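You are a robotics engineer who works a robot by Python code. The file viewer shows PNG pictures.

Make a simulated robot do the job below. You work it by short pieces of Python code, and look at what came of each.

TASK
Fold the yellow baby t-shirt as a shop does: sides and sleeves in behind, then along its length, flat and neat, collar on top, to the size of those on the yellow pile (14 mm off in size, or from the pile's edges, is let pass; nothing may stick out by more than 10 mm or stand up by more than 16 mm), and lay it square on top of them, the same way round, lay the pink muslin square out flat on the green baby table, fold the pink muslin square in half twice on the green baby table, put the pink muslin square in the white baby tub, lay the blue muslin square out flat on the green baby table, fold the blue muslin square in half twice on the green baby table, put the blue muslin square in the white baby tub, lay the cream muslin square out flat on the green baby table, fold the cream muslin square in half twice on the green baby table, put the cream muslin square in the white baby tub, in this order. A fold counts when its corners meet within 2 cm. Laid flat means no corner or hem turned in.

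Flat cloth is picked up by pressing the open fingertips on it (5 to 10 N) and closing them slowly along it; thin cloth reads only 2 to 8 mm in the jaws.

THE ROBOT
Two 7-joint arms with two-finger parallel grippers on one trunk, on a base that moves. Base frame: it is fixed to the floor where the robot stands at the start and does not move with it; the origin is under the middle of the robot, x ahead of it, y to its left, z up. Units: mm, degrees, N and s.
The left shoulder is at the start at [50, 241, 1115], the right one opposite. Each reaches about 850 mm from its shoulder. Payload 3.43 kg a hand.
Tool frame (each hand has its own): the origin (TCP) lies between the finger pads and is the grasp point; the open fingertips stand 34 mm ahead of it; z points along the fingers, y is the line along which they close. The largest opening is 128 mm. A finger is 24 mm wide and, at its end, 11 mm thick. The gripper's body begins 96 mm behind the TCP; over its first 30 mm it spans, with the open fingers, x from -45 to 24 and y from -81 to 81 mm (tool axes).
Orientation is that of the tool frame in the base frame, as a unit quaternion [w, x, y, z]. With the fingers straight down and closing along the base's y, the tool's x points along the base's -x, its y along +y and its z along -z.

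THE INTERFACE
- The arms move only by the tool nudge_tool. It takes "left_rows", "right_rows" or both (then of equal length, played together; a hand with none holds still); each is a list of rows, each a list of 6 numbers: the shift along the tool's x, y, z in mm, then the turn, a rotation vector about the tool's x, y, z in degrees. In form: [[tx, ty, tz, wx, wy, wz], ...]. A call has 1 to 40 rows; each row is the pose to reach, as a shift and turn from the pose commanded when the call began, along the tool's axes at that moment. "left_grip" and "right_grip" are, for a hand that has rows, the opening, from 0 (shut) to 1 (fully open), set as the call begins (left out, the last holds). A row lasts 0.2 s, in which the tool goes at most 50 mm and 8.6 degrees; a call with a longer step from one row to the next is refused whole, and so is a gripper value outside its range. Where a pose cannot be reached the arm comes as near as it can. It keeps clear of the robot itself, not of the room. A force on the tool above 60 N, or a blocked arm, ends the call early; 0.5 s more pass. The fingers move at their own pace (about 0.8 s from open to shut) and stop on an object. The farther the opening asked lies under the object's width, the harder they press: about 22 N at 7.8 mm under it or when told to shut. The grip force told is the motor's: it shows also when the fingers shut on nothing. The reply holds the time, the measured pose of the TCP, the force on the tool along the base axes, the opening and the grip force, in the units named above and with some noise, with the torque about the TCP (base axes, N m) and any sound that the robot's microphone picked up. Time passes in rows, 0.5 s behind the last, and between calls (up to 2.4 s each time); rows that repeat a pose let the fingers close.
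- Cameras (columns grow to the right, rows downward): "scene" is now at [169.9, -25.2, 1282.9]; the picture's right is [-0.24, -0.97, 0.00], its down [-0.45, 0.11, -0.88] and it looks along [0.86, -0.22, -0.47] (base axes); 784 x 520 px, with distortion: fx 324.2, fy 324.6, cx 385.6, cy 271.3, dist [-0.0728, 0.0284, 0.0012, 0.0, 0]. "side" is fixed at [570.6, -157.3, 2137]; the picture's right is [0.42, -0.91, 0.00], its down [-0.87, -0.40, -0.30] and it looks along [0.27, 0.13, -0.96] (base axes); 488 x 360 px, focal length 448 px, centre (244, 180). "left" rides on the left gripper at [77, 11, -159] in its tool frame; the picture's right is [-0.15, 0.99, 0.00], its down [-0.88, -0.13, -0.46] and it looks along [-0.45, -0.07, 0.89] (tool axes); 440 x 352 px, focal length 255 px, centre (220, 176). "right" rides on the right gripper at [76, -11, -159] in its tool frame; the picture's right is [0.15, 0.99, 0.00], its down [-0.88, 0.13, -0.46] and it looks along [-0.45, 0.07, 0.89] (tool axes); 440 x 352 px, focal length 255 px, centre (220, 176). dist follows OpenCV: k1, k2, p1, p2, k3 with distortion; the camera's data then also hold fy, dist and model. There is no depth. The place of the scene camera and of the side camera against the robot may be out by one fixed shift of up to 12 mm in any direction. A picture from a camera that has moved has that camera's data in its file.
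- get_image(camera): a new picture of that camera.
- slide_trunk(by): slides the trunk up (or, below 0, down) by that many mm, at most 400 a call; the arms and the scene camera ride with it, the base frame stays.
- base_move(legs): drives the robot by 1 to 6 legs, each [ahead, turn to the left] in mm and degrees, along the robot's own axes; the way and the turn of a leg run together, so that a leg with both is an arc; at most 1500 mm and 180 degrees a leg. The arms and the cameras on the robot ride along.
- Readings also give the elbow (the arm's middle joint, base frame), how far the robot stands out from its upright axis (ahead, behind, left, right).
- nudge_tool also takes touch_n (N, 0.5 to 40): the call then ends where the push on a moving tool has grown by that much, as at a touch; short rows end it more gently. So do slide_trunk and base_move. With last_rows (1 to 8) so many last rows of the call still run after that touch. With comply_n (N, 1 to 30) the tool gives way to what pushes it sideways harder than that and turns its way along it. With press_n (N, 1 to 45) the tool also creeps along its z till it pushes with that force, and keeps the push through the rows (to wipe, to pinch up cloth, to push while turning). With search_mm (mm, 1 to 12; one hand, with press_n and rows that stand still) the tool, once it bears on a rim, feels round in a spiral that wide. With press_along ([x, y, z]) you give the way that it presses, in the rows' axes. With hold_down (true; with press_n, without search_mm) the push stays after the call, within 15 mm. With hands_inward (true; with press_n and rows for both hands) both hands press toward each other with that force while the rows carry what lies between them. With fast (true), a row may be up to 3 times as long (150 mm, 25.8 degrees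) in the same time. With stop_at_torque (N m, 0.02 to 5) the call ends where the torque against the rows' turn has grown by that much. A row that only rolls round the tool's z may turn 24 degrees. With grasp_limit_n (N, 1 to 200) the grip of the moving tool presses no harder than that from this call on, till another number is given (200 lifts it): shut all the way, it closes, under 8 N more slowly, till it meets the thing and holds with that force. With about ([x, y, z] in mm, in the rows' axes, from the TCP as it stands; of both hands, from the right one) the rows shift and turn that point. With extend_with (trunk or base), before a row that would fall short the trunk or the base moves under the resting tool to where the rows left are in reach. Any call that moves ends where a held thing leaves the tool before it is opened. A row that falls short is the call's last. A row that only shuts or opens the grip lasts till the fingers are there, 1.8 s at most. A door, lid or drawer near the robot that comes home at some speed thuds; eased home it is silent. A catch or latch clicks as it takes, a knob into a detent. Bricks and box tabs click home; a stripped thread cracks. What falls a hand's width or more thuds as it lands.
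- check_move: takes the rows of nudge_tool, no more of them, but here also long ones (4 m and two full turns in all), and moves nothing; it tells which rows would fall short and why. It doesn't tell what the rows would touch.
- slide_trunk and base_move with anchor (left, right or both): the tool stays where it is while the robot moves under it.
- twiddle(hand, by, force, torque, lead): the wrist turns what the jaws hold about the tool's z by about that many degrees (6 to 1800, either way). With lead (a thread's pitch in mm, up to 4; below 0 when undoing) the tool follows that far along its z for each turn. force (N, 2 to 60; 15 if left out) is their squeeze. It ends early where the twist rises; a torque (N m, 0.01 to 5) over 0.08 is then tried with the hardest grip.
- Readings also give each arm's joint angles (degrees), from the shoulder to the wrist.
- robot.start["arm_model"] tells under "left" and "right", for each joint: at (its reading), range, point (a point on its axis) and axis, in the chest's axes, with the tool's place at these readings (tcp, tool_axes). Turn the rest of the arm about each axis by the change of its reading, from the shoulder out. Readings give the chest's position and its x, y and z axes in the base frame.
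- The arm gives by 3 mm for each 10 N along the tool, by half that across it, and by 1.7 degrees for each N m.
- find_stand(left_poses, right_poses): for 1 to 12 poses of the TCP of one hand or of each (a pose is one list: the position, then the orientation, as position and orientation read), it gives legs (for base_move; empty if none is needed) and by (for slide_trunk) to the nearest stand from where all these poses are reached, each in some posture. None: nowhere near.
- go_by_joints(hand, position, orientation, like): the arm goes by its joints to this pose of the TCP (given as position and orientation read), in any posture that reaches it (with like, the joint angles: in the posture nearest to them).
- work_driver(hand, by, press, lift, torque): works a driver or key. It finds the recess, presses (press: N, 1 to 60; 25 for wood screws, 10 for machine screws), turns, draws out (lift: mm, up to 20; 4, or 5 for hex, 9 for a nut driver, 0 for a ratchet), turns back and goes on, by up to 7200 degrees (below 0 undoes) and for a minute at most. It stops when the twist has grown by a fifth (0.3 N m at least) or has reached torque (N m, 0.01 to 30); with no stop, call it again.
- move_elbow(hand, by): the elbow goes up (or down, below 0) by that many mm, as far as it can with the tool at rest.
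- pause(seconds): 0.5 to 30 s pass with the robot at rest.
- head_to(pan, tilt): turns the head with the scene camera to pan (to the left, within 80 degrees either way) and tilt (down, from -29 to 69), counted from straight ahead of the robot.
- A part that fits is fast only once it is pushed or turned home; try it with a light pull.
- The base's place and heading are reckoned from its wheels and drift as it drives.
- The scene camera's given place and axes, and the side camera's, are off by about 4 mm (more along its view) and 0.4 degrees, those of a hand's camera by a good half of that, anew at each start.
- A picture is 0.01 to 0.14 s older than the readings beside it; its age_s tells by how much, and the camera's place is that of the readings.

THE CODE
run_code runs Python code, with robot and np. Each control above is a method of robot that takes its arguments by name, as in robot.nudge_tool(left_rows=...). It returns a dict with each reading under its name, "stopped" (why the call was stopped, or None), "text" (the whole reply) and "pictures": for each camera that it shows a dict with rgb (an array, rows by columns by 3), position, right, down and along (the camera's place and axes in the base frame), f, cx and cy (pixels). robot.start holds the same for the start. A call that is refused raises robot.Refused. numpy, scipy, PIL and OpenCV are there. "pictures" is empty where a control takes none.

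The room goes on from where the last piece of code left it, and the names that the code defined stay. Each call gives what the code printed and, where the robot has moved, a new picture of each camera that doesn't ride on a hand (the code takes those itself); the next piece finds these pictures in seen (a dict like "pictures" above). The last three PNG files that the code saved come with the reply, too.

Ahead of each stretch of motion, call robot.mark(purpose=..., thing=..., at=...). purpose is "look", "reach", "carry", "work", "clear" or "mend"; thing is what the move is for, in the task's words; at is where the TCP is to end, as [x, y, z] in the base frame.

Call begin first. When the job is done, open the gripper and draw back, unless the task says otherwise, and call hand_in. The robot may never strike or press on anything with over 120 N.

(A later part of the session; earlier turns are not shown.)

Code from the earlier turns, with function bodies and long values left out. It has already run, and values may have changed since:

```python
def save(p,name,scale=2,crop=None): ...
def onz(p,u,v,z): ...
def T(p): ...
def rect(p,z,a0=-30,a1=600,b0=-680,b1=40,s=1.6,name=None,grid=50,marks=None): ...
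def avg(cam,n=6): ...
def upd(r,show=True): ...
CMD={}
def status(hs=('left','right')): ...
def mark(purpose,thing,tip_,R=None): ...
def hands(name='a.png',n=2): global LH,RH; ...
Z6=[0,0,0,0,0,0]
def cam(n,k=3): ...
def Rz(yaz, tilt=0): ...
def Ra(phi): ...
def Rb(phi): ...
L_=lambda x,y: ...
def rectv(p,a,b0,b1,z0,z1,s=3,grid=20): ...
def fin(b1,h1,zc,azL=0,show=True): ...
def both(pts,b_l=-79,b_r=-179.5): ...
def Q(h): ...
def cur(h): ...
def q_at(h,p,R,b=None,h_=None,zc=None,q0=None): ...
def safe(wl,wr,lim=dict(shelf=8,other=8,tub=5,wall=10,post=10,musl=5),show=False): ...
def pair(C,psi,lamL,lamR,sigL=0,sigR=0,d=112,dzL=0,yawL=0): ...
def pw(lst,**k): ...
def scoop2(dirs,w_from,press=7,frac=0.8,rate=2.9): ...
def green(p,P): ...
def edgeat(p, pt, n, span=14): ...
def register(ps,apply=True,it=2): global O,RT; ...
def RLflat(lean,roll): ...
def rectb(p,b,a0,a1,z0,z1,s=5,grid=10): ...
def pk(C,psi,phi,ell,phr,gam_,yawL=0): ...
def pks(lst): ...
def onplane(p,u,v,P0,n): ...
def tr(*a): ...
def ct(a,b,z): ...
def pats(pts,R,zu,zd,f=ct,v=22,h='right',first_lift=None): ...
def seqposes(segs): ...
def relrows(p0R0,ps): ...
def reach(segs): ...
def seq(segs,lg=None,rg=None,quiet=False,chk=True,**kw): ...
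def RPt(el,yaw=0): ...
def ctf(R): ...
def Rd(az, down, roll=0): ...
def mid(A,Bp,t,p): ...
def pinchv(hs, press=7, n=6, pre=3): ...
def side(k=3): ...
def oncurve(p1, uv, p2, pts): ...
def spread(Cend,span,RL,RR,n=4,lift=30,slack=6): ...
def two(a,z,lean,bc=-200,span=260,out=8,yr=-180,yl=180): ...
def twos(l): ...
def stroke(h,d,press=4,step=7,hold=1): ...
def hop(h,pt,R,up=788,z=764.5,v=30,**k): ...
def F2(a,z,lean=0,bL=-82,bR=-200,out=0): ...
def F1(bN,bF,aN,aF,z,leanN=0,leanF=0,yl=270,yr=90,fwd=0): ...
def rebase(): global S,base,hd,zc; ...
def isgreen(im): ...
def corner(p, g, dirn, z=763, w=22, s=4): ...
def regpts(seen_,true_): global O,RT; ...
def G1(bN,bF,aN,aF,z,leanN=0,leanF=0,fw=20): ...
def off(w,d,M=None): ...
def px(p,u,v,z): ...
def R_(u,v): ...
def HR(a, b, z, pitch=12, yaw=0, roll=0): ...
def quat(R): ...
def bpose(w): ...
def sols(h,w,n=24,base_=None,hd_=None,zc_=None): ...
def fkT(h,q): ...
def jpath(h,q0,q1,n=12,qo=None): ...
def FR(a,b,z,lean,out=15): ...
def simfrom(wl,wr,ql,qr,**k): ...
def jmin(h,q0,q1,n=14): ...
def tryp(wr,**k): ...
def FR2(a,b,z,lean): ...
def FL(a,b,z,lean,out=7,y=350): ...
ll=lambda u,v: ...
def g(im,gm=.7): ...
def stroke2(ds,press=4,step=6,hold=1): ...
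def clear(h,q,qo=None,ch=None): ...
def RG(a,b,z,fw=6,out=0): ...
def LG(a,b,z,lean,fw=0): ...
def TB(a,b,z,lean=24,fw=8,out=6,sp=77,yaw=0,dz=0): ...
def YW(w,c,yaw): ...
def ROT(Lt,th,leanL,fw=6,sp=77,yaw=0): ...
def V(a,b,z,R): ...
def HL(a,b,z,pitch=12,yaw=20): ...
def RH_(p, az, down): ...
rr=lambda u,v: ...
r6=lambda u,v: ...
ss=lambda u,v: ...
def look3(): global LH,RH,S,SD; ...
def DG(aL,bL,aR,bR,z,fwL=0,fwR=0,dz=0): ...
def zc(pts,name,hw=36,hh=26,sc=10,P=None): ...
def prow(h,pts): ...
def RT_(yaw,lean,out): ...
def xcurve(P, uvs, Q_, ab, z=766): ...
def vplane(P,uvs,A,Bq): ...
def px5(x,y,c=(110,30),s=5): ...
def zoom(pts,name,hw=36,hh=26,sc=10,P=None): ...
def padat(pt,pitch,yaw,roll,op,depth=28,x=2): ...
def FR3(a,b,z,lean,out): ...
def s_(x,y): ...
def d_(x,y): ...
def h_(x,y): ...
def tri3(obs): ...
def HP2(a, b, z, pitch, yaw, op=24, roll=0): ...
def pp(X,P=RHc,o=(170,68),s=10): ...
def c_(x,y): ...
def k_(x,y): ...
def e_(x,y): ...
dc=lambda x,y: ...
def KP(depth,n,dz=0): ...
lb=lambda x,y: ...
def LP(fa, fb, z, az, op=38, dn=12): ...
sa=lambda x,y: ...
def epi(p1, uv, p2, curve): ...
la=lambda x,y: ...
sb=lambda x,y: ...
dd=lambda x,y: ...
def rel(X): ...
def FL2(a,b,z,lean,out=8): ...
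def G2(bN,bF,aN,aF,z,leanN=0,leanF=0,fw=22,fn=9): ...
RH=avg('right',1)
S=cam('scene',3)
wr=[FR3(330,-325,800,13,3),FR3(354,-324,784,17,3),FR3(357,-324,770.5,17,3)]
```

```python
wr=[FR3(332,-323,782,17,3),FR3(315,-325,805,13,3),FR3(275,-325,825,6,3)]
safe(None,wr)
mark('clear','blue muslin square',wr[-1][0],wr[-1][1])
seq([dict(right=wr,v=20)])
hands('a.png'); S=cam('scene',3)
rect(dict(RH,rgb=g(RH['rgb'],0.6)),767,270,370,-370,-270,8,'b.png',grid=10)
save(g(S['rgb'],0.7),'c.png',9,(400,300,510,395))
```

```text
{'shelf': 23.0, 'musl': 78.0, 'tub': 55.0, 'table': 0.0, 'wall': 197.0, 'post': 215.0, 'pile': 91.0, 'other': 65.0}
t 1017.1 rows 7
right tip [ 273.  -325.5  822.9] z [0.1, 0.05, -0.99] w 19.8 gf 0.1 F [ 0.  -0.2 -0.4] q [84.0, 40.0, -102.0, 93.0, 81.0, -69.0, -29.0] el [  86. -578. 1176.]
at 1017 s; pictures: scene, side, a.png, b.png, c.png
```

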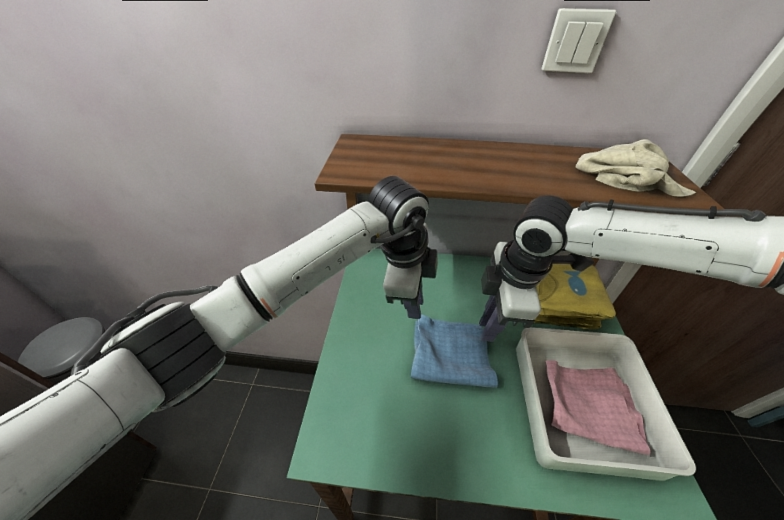

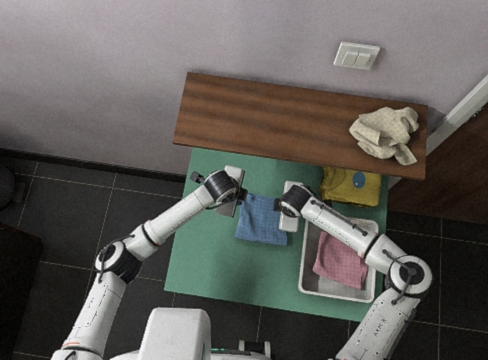

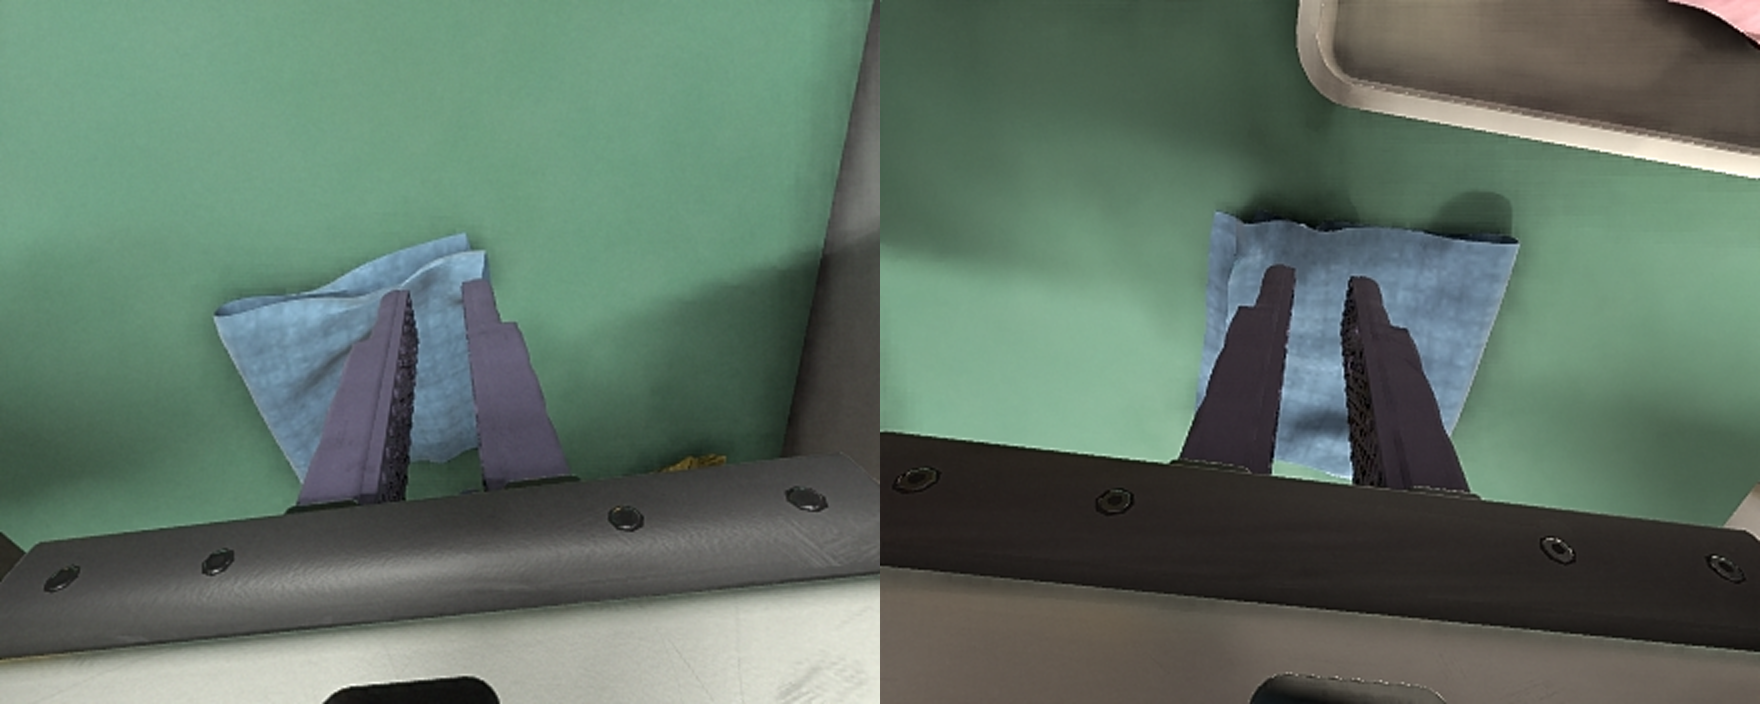

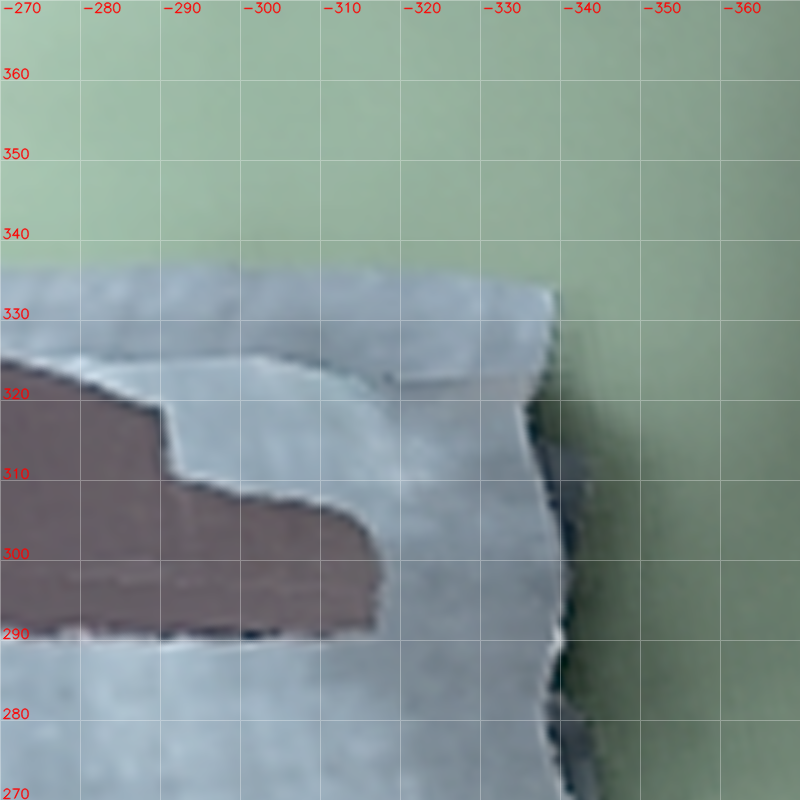

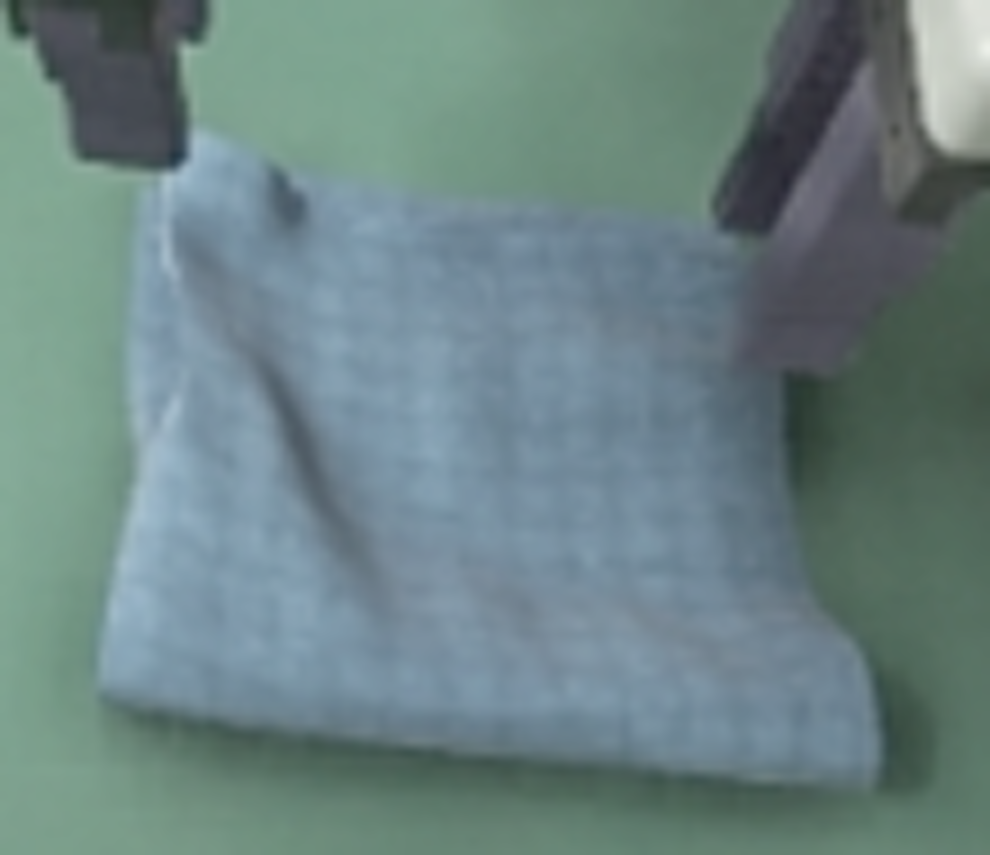

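```python
Rc=Rb(22)@Ra(1)@Rz(-90,0)
A0=cur('right'); E=V(330,-331,790,Rc)
wr=[mid(A0,E,0.5,(285,-330,822)),E]
wl=[FL(270,-130,860,8,8,350),FL(220,-70,880,4,8,340)]
safe(wl,wr,show=True)
print(reach([dict(left=wl,right=wr,v=25)]))
safe([wl[-1]]*3,[E,V(330,-331,767,Rc),V(310,-335,815,Rc)],show=True)
```

```text
0 0.0 e 0.0 0.0 [  71    2  -79   65 -116   78  138] [ 74  41 -89  93  74 -76 -30] [23, 85, 54, 58, 209, 215, 101, 68]
0 1.0 e 0.0 0.0 [  82   15  -93   80 -100   72  139] [ 74  40 -90  98  63 -77 -68] [29, 64, 39, 55, 224, 215, 96, 96]
1 1.0 e 0.0 0.0 [ 86  28 -96  94 -93  74 130] [  67   40  -88   93   51  -67 -114] [13, 55, 50, 23, 199, 248, 77, 174]
{'shelf': 11.0, 'musl': 50.0, 'tub': 39.0, 'table': 23.0, 'wall': 199.0, 'post': 213.0, 'pile': 77.0, 'other': 68.0}
(16, 'every row is in reach')
0 0.0 e 0.0 0.0 [  71    2  -79   65 -116   78  138] [ 74  41 -89  93  74 -76 -30] [23, 85, 54, 58, 209, 215, 101, 68]
0 1.0 e 0.0 0.0 [ 86  28 -96  94 -93  74 130] [  68   40  -90   93   52  -67 -113] [13, 55, 50, 23, 199, 248, 77, 174]
1 1.0 e 0.0 0.0 [ 86  28 -96  94 -93  74 130] [  64   39  -88   90   49  -65 -114] [32, 70, 49, 0, 199, 248, 77, 180]
2 1.0 e 0.0 0.0 [ 86  28 -96  94 -93  74 130] [  70   44  -89  100   53  -70 -111] [28, 66, 38, 48, 219, 248, 75, 171]
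{'shelf': 6.0, 'musl': 46.0, 'tub': 38.0, 'table': 0.0, 'wall': 198.0, 'post': 215.0, 'pile': 75.0, 'other': 68.0}
0 0.0 e 0.0 0.0 [  71    2  -79   65 -116   78  138] [ 74  41 -89  93  74 -76 -30] [23, 85, 54, 58, 209, 215, 101, 68]
0 1.0 e 0.0 0.0 [ 86  28 -96  94 -93  74 130] [  68   40  -90   93   52  -67 -113] [13, 55, 50, 23, 199, 248, 77, 174]
1 1.0 e 0.0 0.0 [ 86  28 -96  94 -93  74 130] [  64   39  -88   90   49  -65 -114] [32, 70, 49, 0, 199, 248, 77, 180]
2 1.0 e 0.0 0.0 [ 86  28 -96  94 -93  74 130] [  70   44  -89  100   53  -70 -111] [28, 66, 38, 48, 219, 248, 75, 171]
{'shelf': 6.0, 'musl': 46.0, 'tub': 38.0, 'table': 0.0, 'wall': 198.0, 'post': 215.0, 'pile': 75.0, 'other': 68.0}
Traceback (most recent call last):
  File "code472", line 7, in <module>
    safe([wl[-1]]*3,[E,V(330,-331,767,Rc),V(310,-335,815,Rc)],show=True)
    ~~~~^^^^^^^^^^^^^^^^^^^^^^^^^^^^^^^^^^^^^^^^^^^^^^^^^^^^^^^^^^^^^^^^
  File "code88", line 11, in safe
    if bad: print('\n'.join(txt)); raise Short('clearance '+str(bad))
                                   ^^^^^^^^^^^^^^^^^^^^^^^^^^^^^^^^^^
Short: clearance ['shelf']
at 1017 s; pictures: scene, side
```

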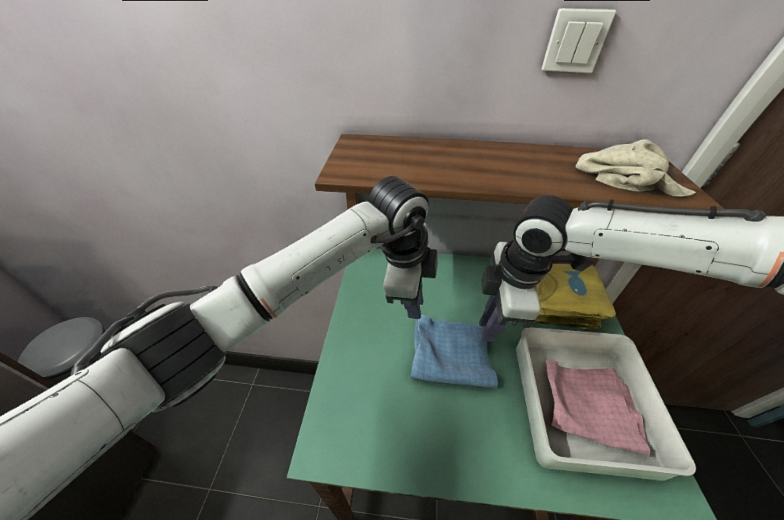

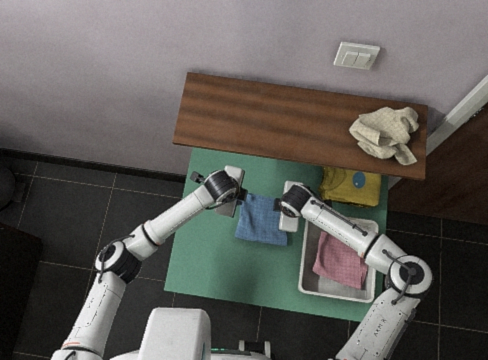

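```python
Rc=Rb(16)@Ra(1)@Rz(-270,0)
A0=cur('right'); E=V(328,-331,788,Rc)
wr=[mid(A0,E,0.5,(290,-330,818)),E]
wl=[FL(270,-130,860,8,8,350),FL(220,-70,880,4,8,340)]
safe(wl,wr,show=True)
print(reach([dict(left=wl,right=wr,v=25)]))
safe([wl[-1]]*4,[wr[0],E,V(330,-331,767,Rc),V(305,-335,815,Rc)],show=True)
```

```text
0 0.0 e 0.0 0.0 [  71    2  -79   65 -116   78  138] [ 74  41 -89  93  74 -76 -30] [23, 85, 54, 58, 209, 215, 101, 68]
0 1.0 e 0.0 0.0 [  82   15  -93   80 -100   72  139] [ 70  43 -85  95  67 -74  15] [36, 88, 40, 52, 224, 215, 86, 121]
1 1.0 e 0.0 0.0 [ 86  28 -96  94 -93  74 130] [ 65  38 -82  87  57 -72  59] [44, 83, 49, 22, 215, 248, 77, 175]
{'shelf': 23.0, 'musl': 81.0, 'tub': 40.0, 'table': 22.0, 'wall': 209.0, 'post': 213.0, 'pile': 77.0, 'other': 68.0}
(15, 'every row is in reach')
0 0.0 e 0.0 0.0 [  71    2  -79   65 -116   78  138] [ 74  41 -89  93  74 -76 -30] [23, 85, 54, 58, 209, 215, 101, 68]
0 1.0 e 0.0 0.0 [ 86  28 -96  94 -93  74 130] [ 70  43 -85  95  67 -74  15] [49, 88, 40, 52, 224, 248, 86, 173]
1 1.0 e 0.0 0.0 [ 86  28 -96  94 -93  74 130] [ 65  38 -82  87  57 -72  59] [44, 83, 49, 22, 215, 248, 77, 175]
2 1.0 e 0.0 0.0 [ 86  28 -96  94 -93  74 130] [ 61  36 -80  84  55 -71  57] [47, 87, 50, 1, 213, 248, 74, 182]
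3 1.0 e 0.0 0.0 [ 86  28 -96  94 -93  74 130] [ 69  42 -85  96  59 -74  63] [59, 97, 37, 49, 238, 248, 76, 170]
{'shelf': 23.0, 'musl': 81.0, 'tub': 37.0, 'table': 1.0, 'wall': 209.0, 'post': 215.0, 'pile': 74.0, 'other': 68.0}
at 1017 s; pictures: scene, side
```

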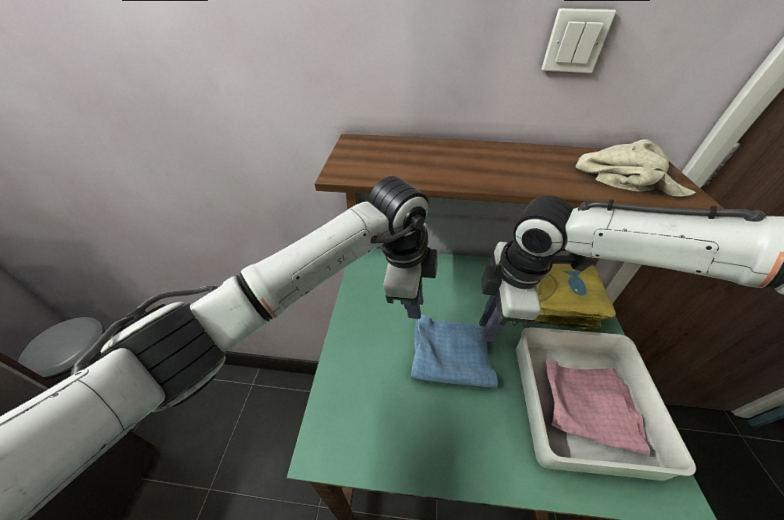

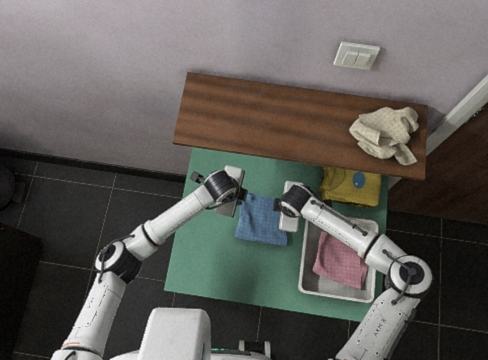

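```python
Rc=Rb(13)@Ra(1)@Rz(-270,0)
E=V(328,-331,786,Rc); wr=[mid(A0,E,0.5,(290,-330,818)),E]
safe(wl,wr)
mark('mend','blue muslin square',(331,-331,766),Rc)
seq([dict(left=wl,right=wr,v=25)],rg=28)
hands('a.png'); S=cam('scene',3)
rect(dict(RH,rgb=g(RH['rgb'],0.7)),766,270,370,-380,-280,8,'b.png',grid=10)
save(g(S['rgb'],0.7),'c.png',9,(400,300,510,395))
```

```text
{'shelf': 23.0, 'musl': 70.0, 'tub': 40.0, 'table': 21.0, 'wall': 209.0, 'post': 213.0, 'pile': 77.0, 'other': 68.0}
t 1020.3 rows 15
left tip [220.1 -70.6 880.1] z [0.07, -0.14, -0.99] w 19.8 gf 0.0 F [ 0.1 -0.1  1.1] q [57.0, 21.0, -57.0, 94.0, -119.0, 100.0, 122.0] el [  11.  182. 1057.]
right tip [ 328.2 -331.2  785.8] z [0.22, 0.02, -0.98] w 27.8 gf 0.0 F [-0.2 -0.6 -1. ] q [76.0, 36.0, -98.0, 83.0, 70.0, -65.0, 59.0] el [  90. -560. 1142.]
at 1020 s; pictures: scene, side, a.png, b.png, c.png
```

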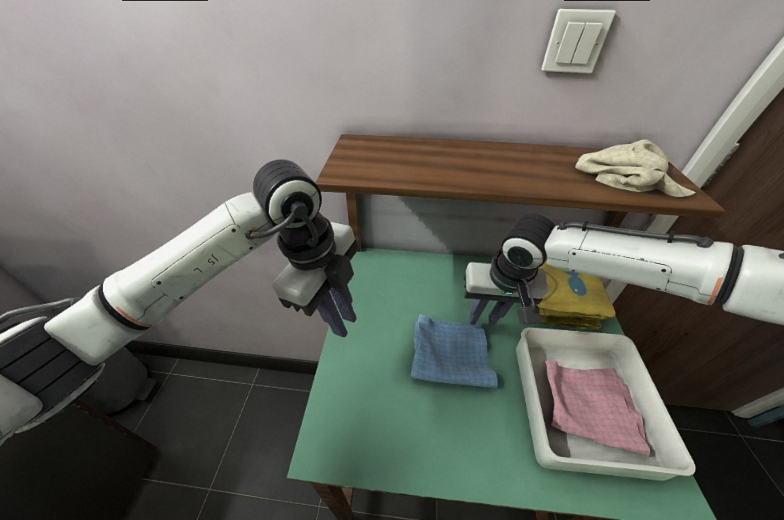

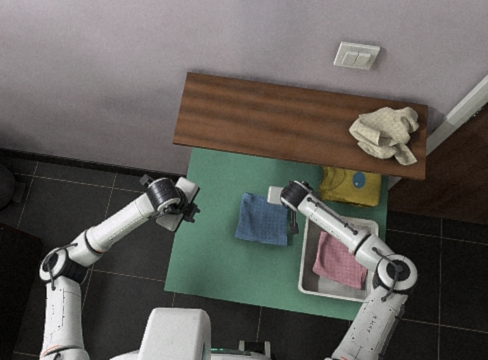

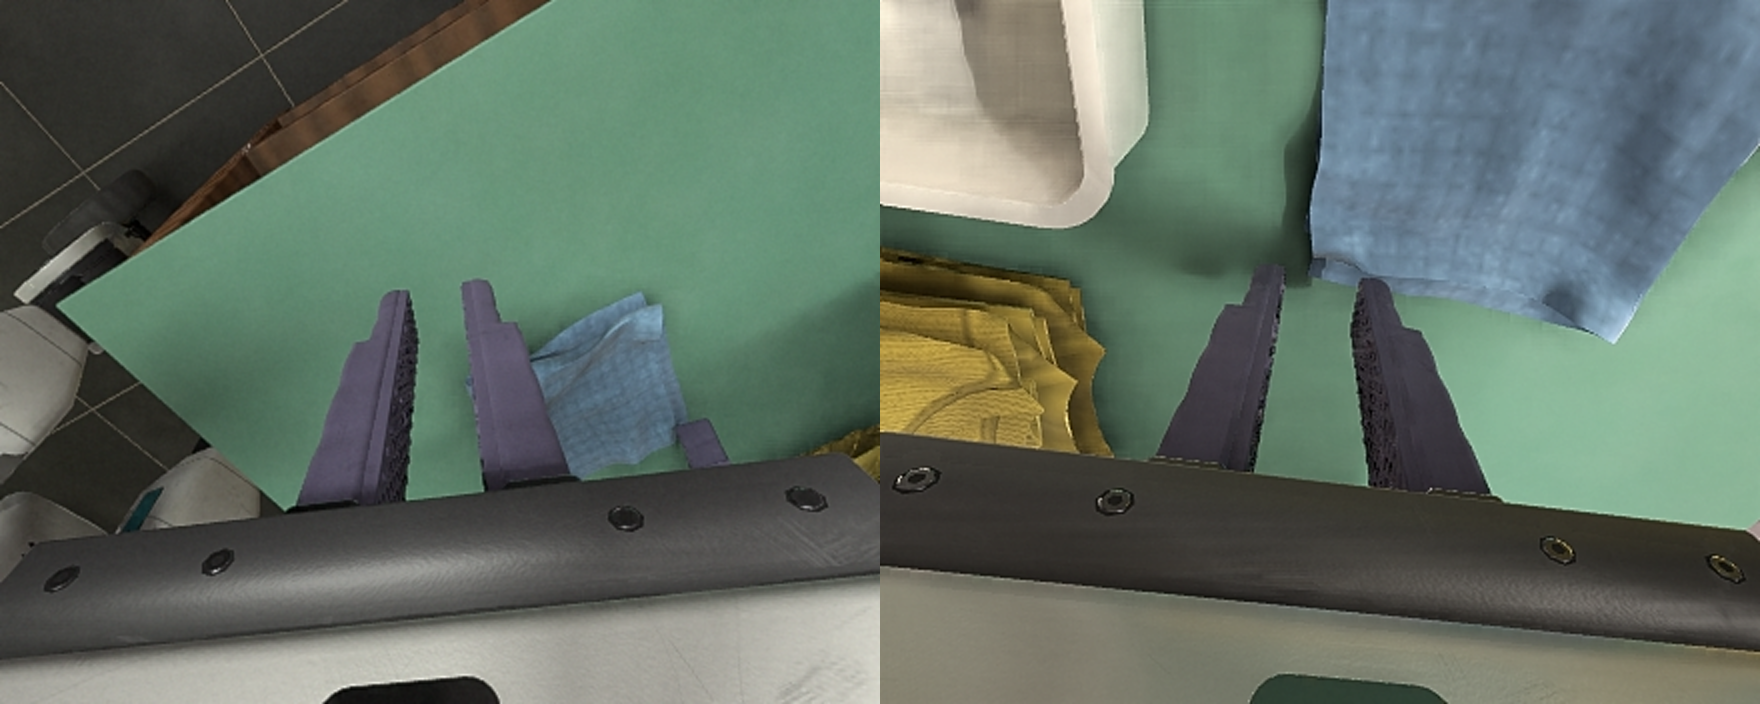

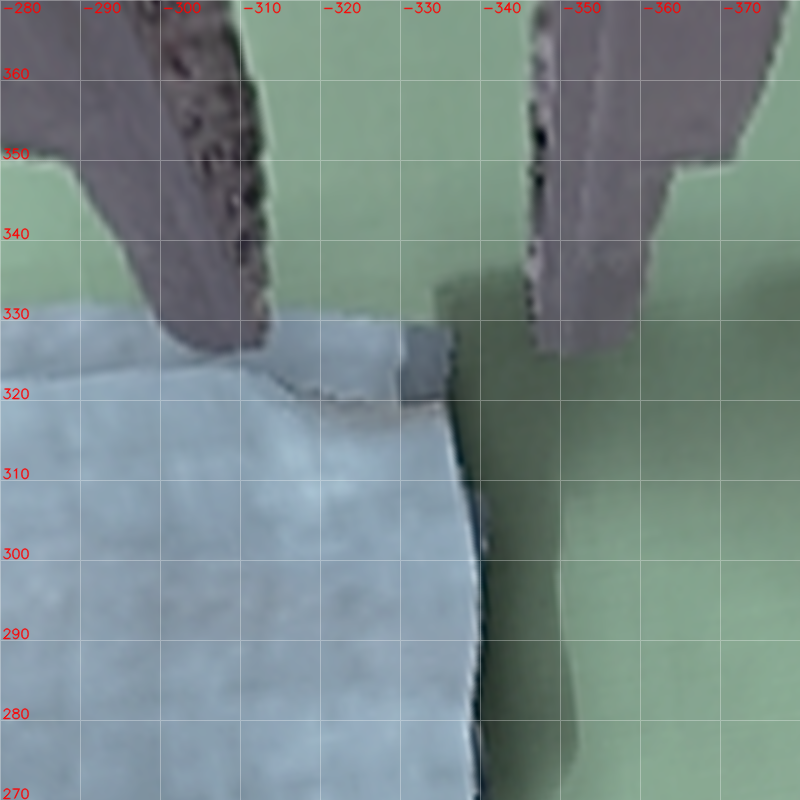

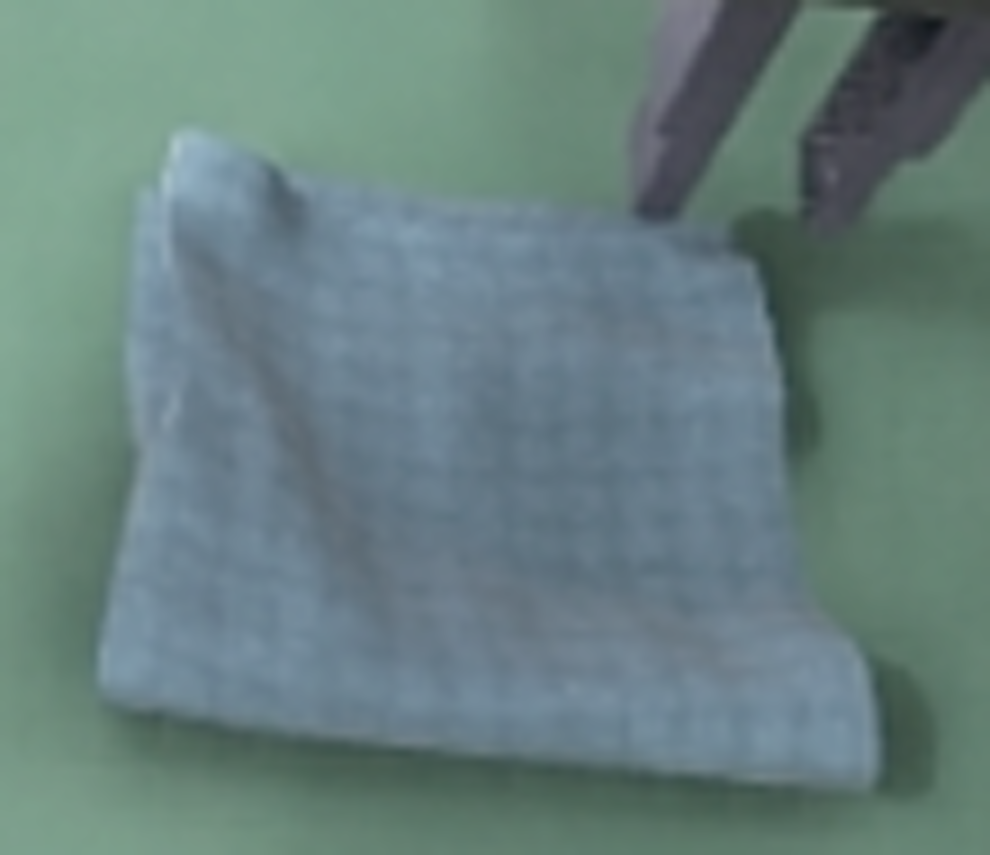

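```python
seq([dict(right=[V(329,-329.5,766,Rc)],v=10)],quiet=True)
pr=upd(robot.nudge_tool(right_rows=[Z6]*3,press_n=6)); CMD['right']=None; status(['right'])
scoop2({'right':(0,1,0)},28,press=6)
hands('a.png'); S=cam('scene',3)
save(g(RH['rgb'],0.7),'b.png',7,(160,80,300,190))
save(g(S['rgb'],0.7),'c.png',9,(400,300,510,395))
```

```text
right tip [ 330.2 -328.6  764.1] z [0.22, 0.02, -0.98] w 27.6 gf 0.1 F [-2.  -1.6  5.9] q [74.0, 34.0, -98.0, 80.0, 69.0, -62.0, 58.0] el [  91. -552. 1130.]
took 2.7
right tip [ 330.8 -320.   764.6] z [0.23, 0.02, -0.97] w 3.4 gf 22.1 F [-0.2 -4.9  6.5] q [74.0, 33.0, -98.0, 80.0, 68.0, -63.0, 60.0] el [  94. -546. 1128.]
at 1025 s; pictures: scene, side, a.png, b.png, c.png
```

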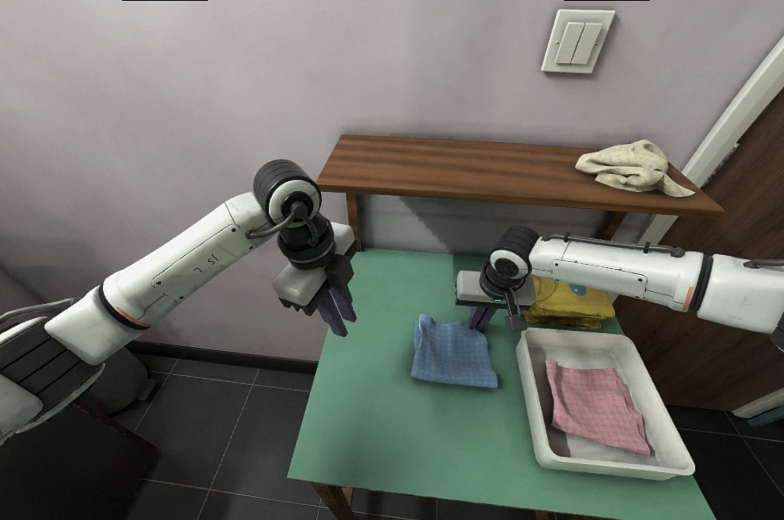

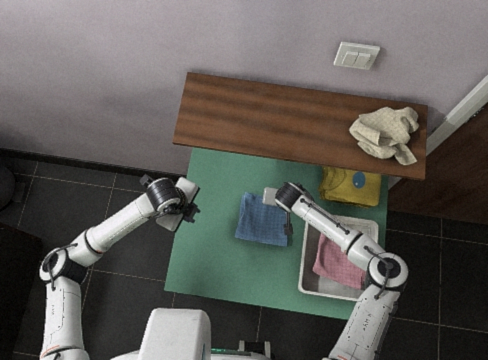

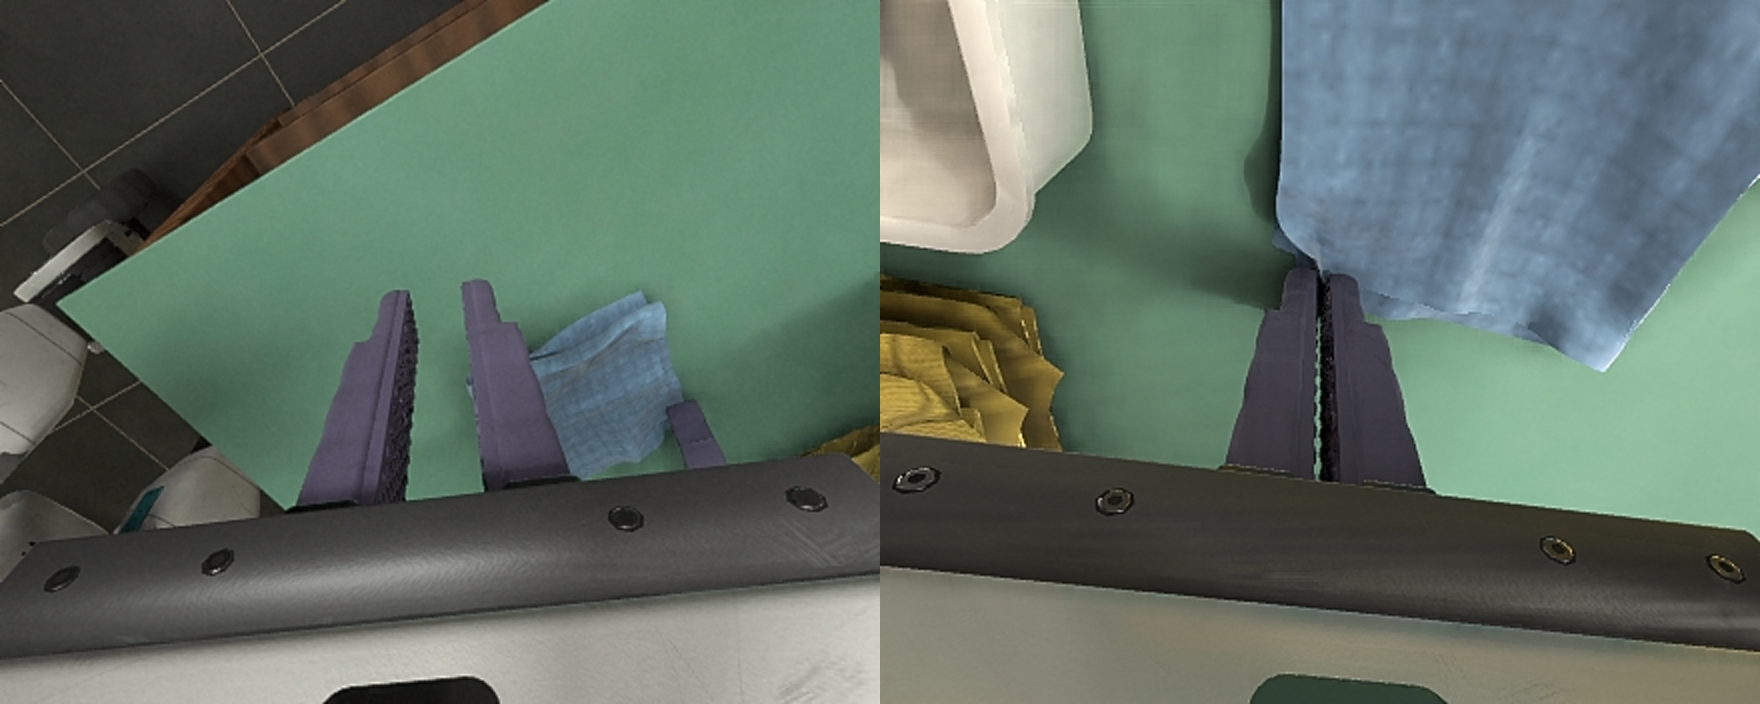

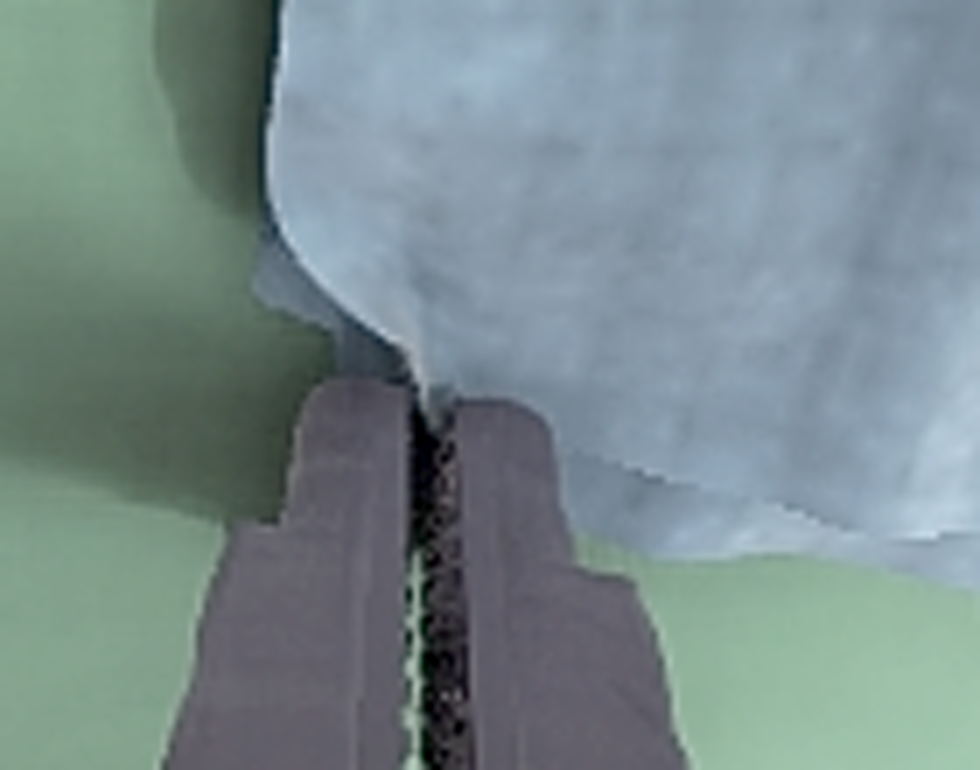

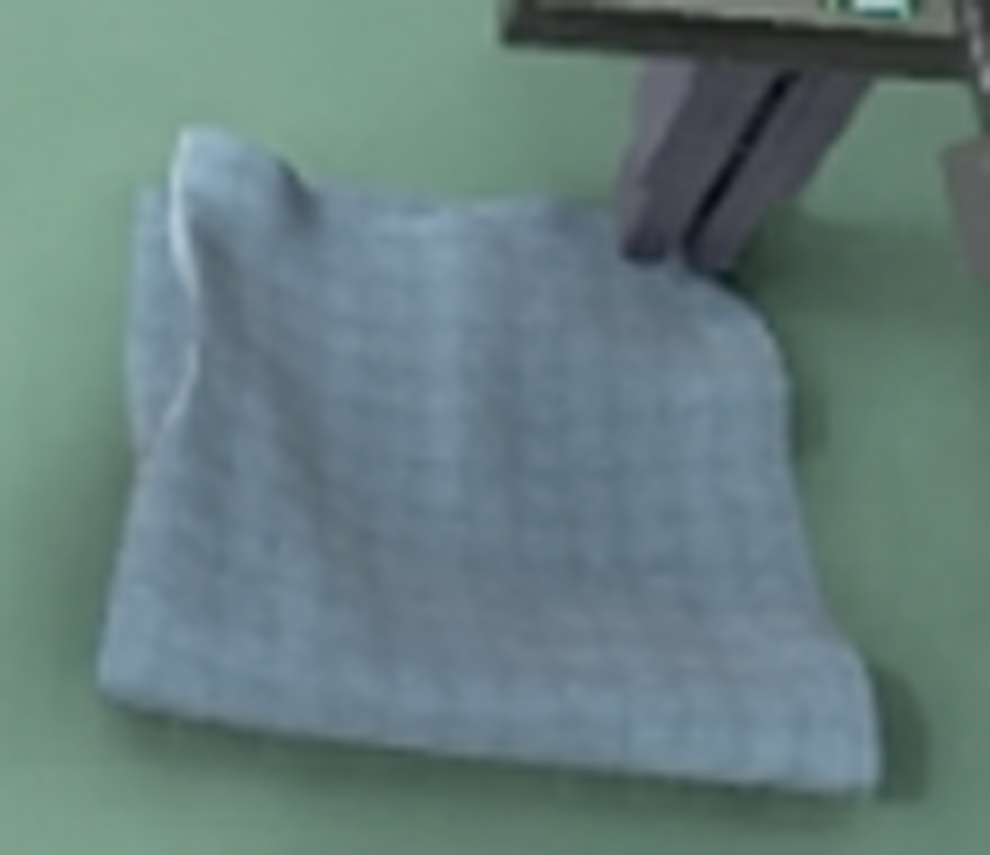

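```python
wr=[V(326,-319,780,Rc),V(306,-314,803,Rc)]
safe(None,wr)
mark('mend','blue muslin square',wr[-1][0],Rc)
seq([dict(right=wr,v=12)])
hands('a.png'); S=cam('scene',3); SD=side(3)
rect(SD,766,150,400,-400,-150,4,'b.png')
save(g(S['rgb'],0.7),'c.png',9,(400,300,510,395))
```

```text
{'shelf': 34.0, 'musl': 73.0, 'tub': 57.0, 'table': 0.0, 'wall': 208.0, 'post': 249.0, 'pile': 76.0, 'other': 153.0}
t 1026.9 rows 7
right tip [ 305.  -312.1  801.8] z [0.22, 0.02, -0.98] w 1.6 gf 21.7 F [ 0.2 -0.3 -1.2] q [77.0, 36.0, -97.0, 90.0, 68.0, -69.0, 65.0] el [  90. -562. 1144.]
at 1027 s; pictures: scene, side, a.png, b.png, c.png
```

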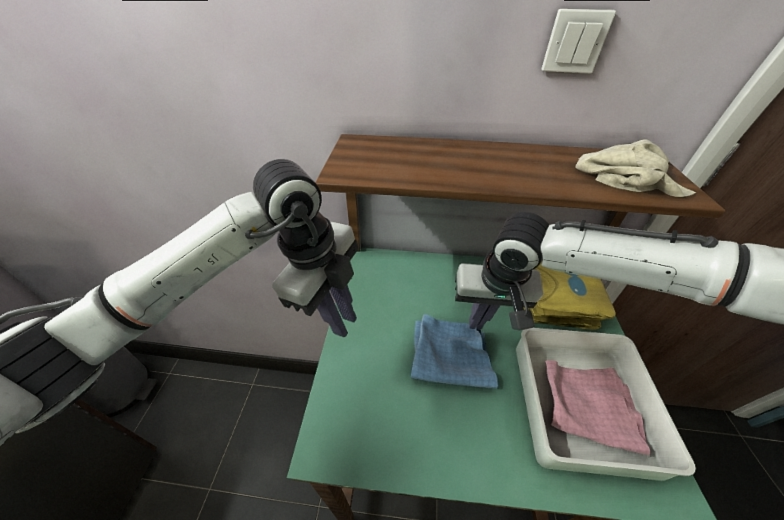

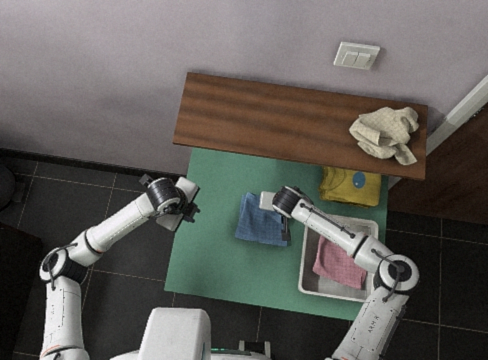

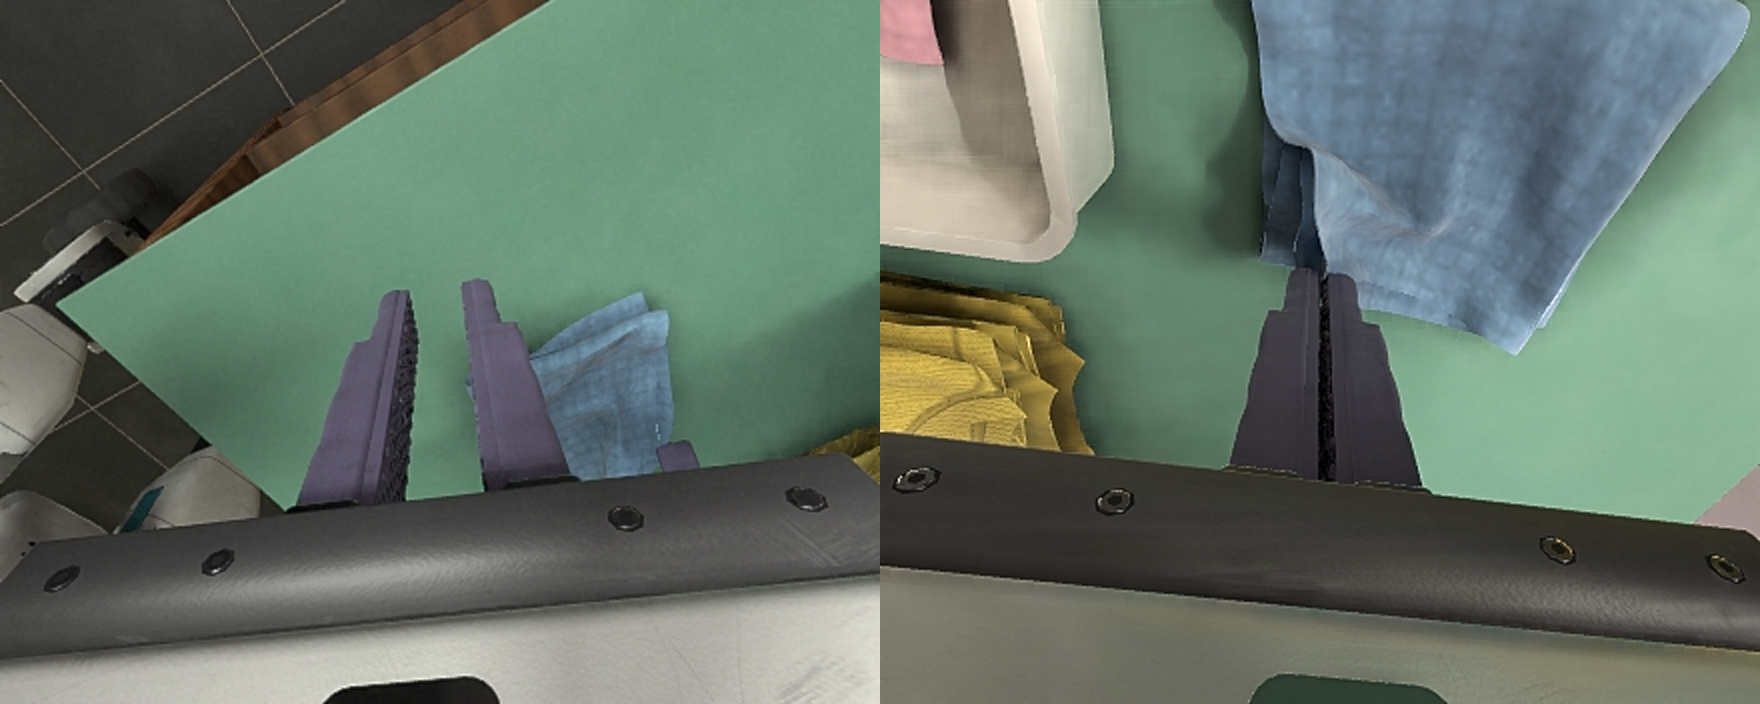

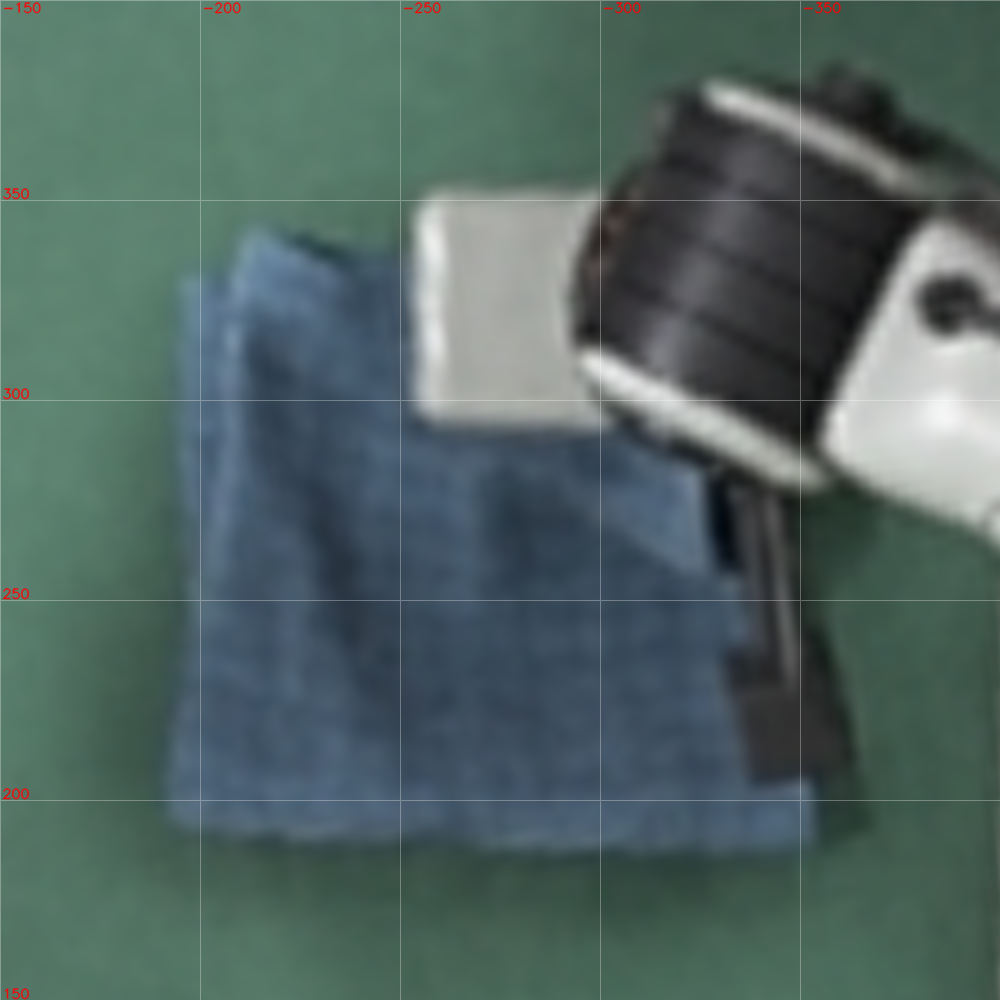

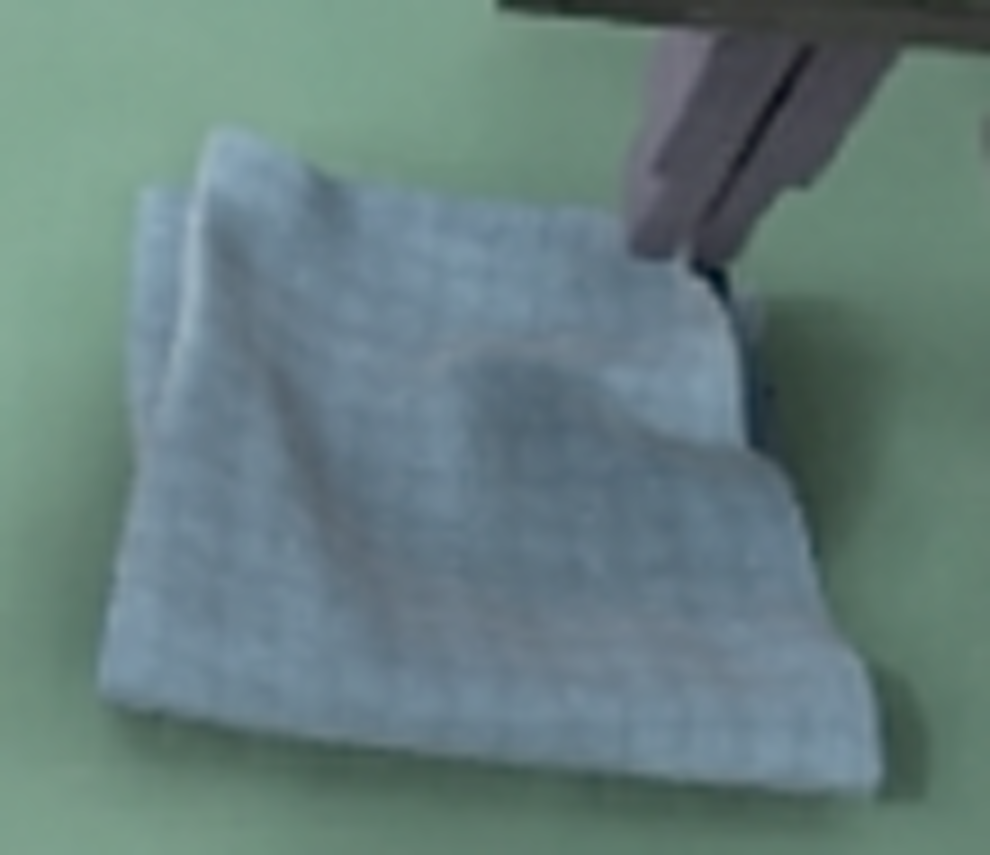

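```python
save(g(RH['rgb'],0.5),'a.png',8,(165,50,285,160))
rect(dict(RH,rgb=g(RH['rgb'],0.5)),764,250,350,-380,-280,8,'b.png',grid=10)
print(T(onz(RH,(1260-880)/2,262/2,763)).round(1), T(onz(RH,(1517-880)/2,353/2,775)).round(1),T(onz(RH,(1544-880)/2,327/2,764)).round(1))
```

```text
[ 313.4 -339.9  763. ] [ 339.3 -206.2  775. ] [ 328.9 -192.6  764. ]
at 1027 s; pictures: a.png, b.png
```

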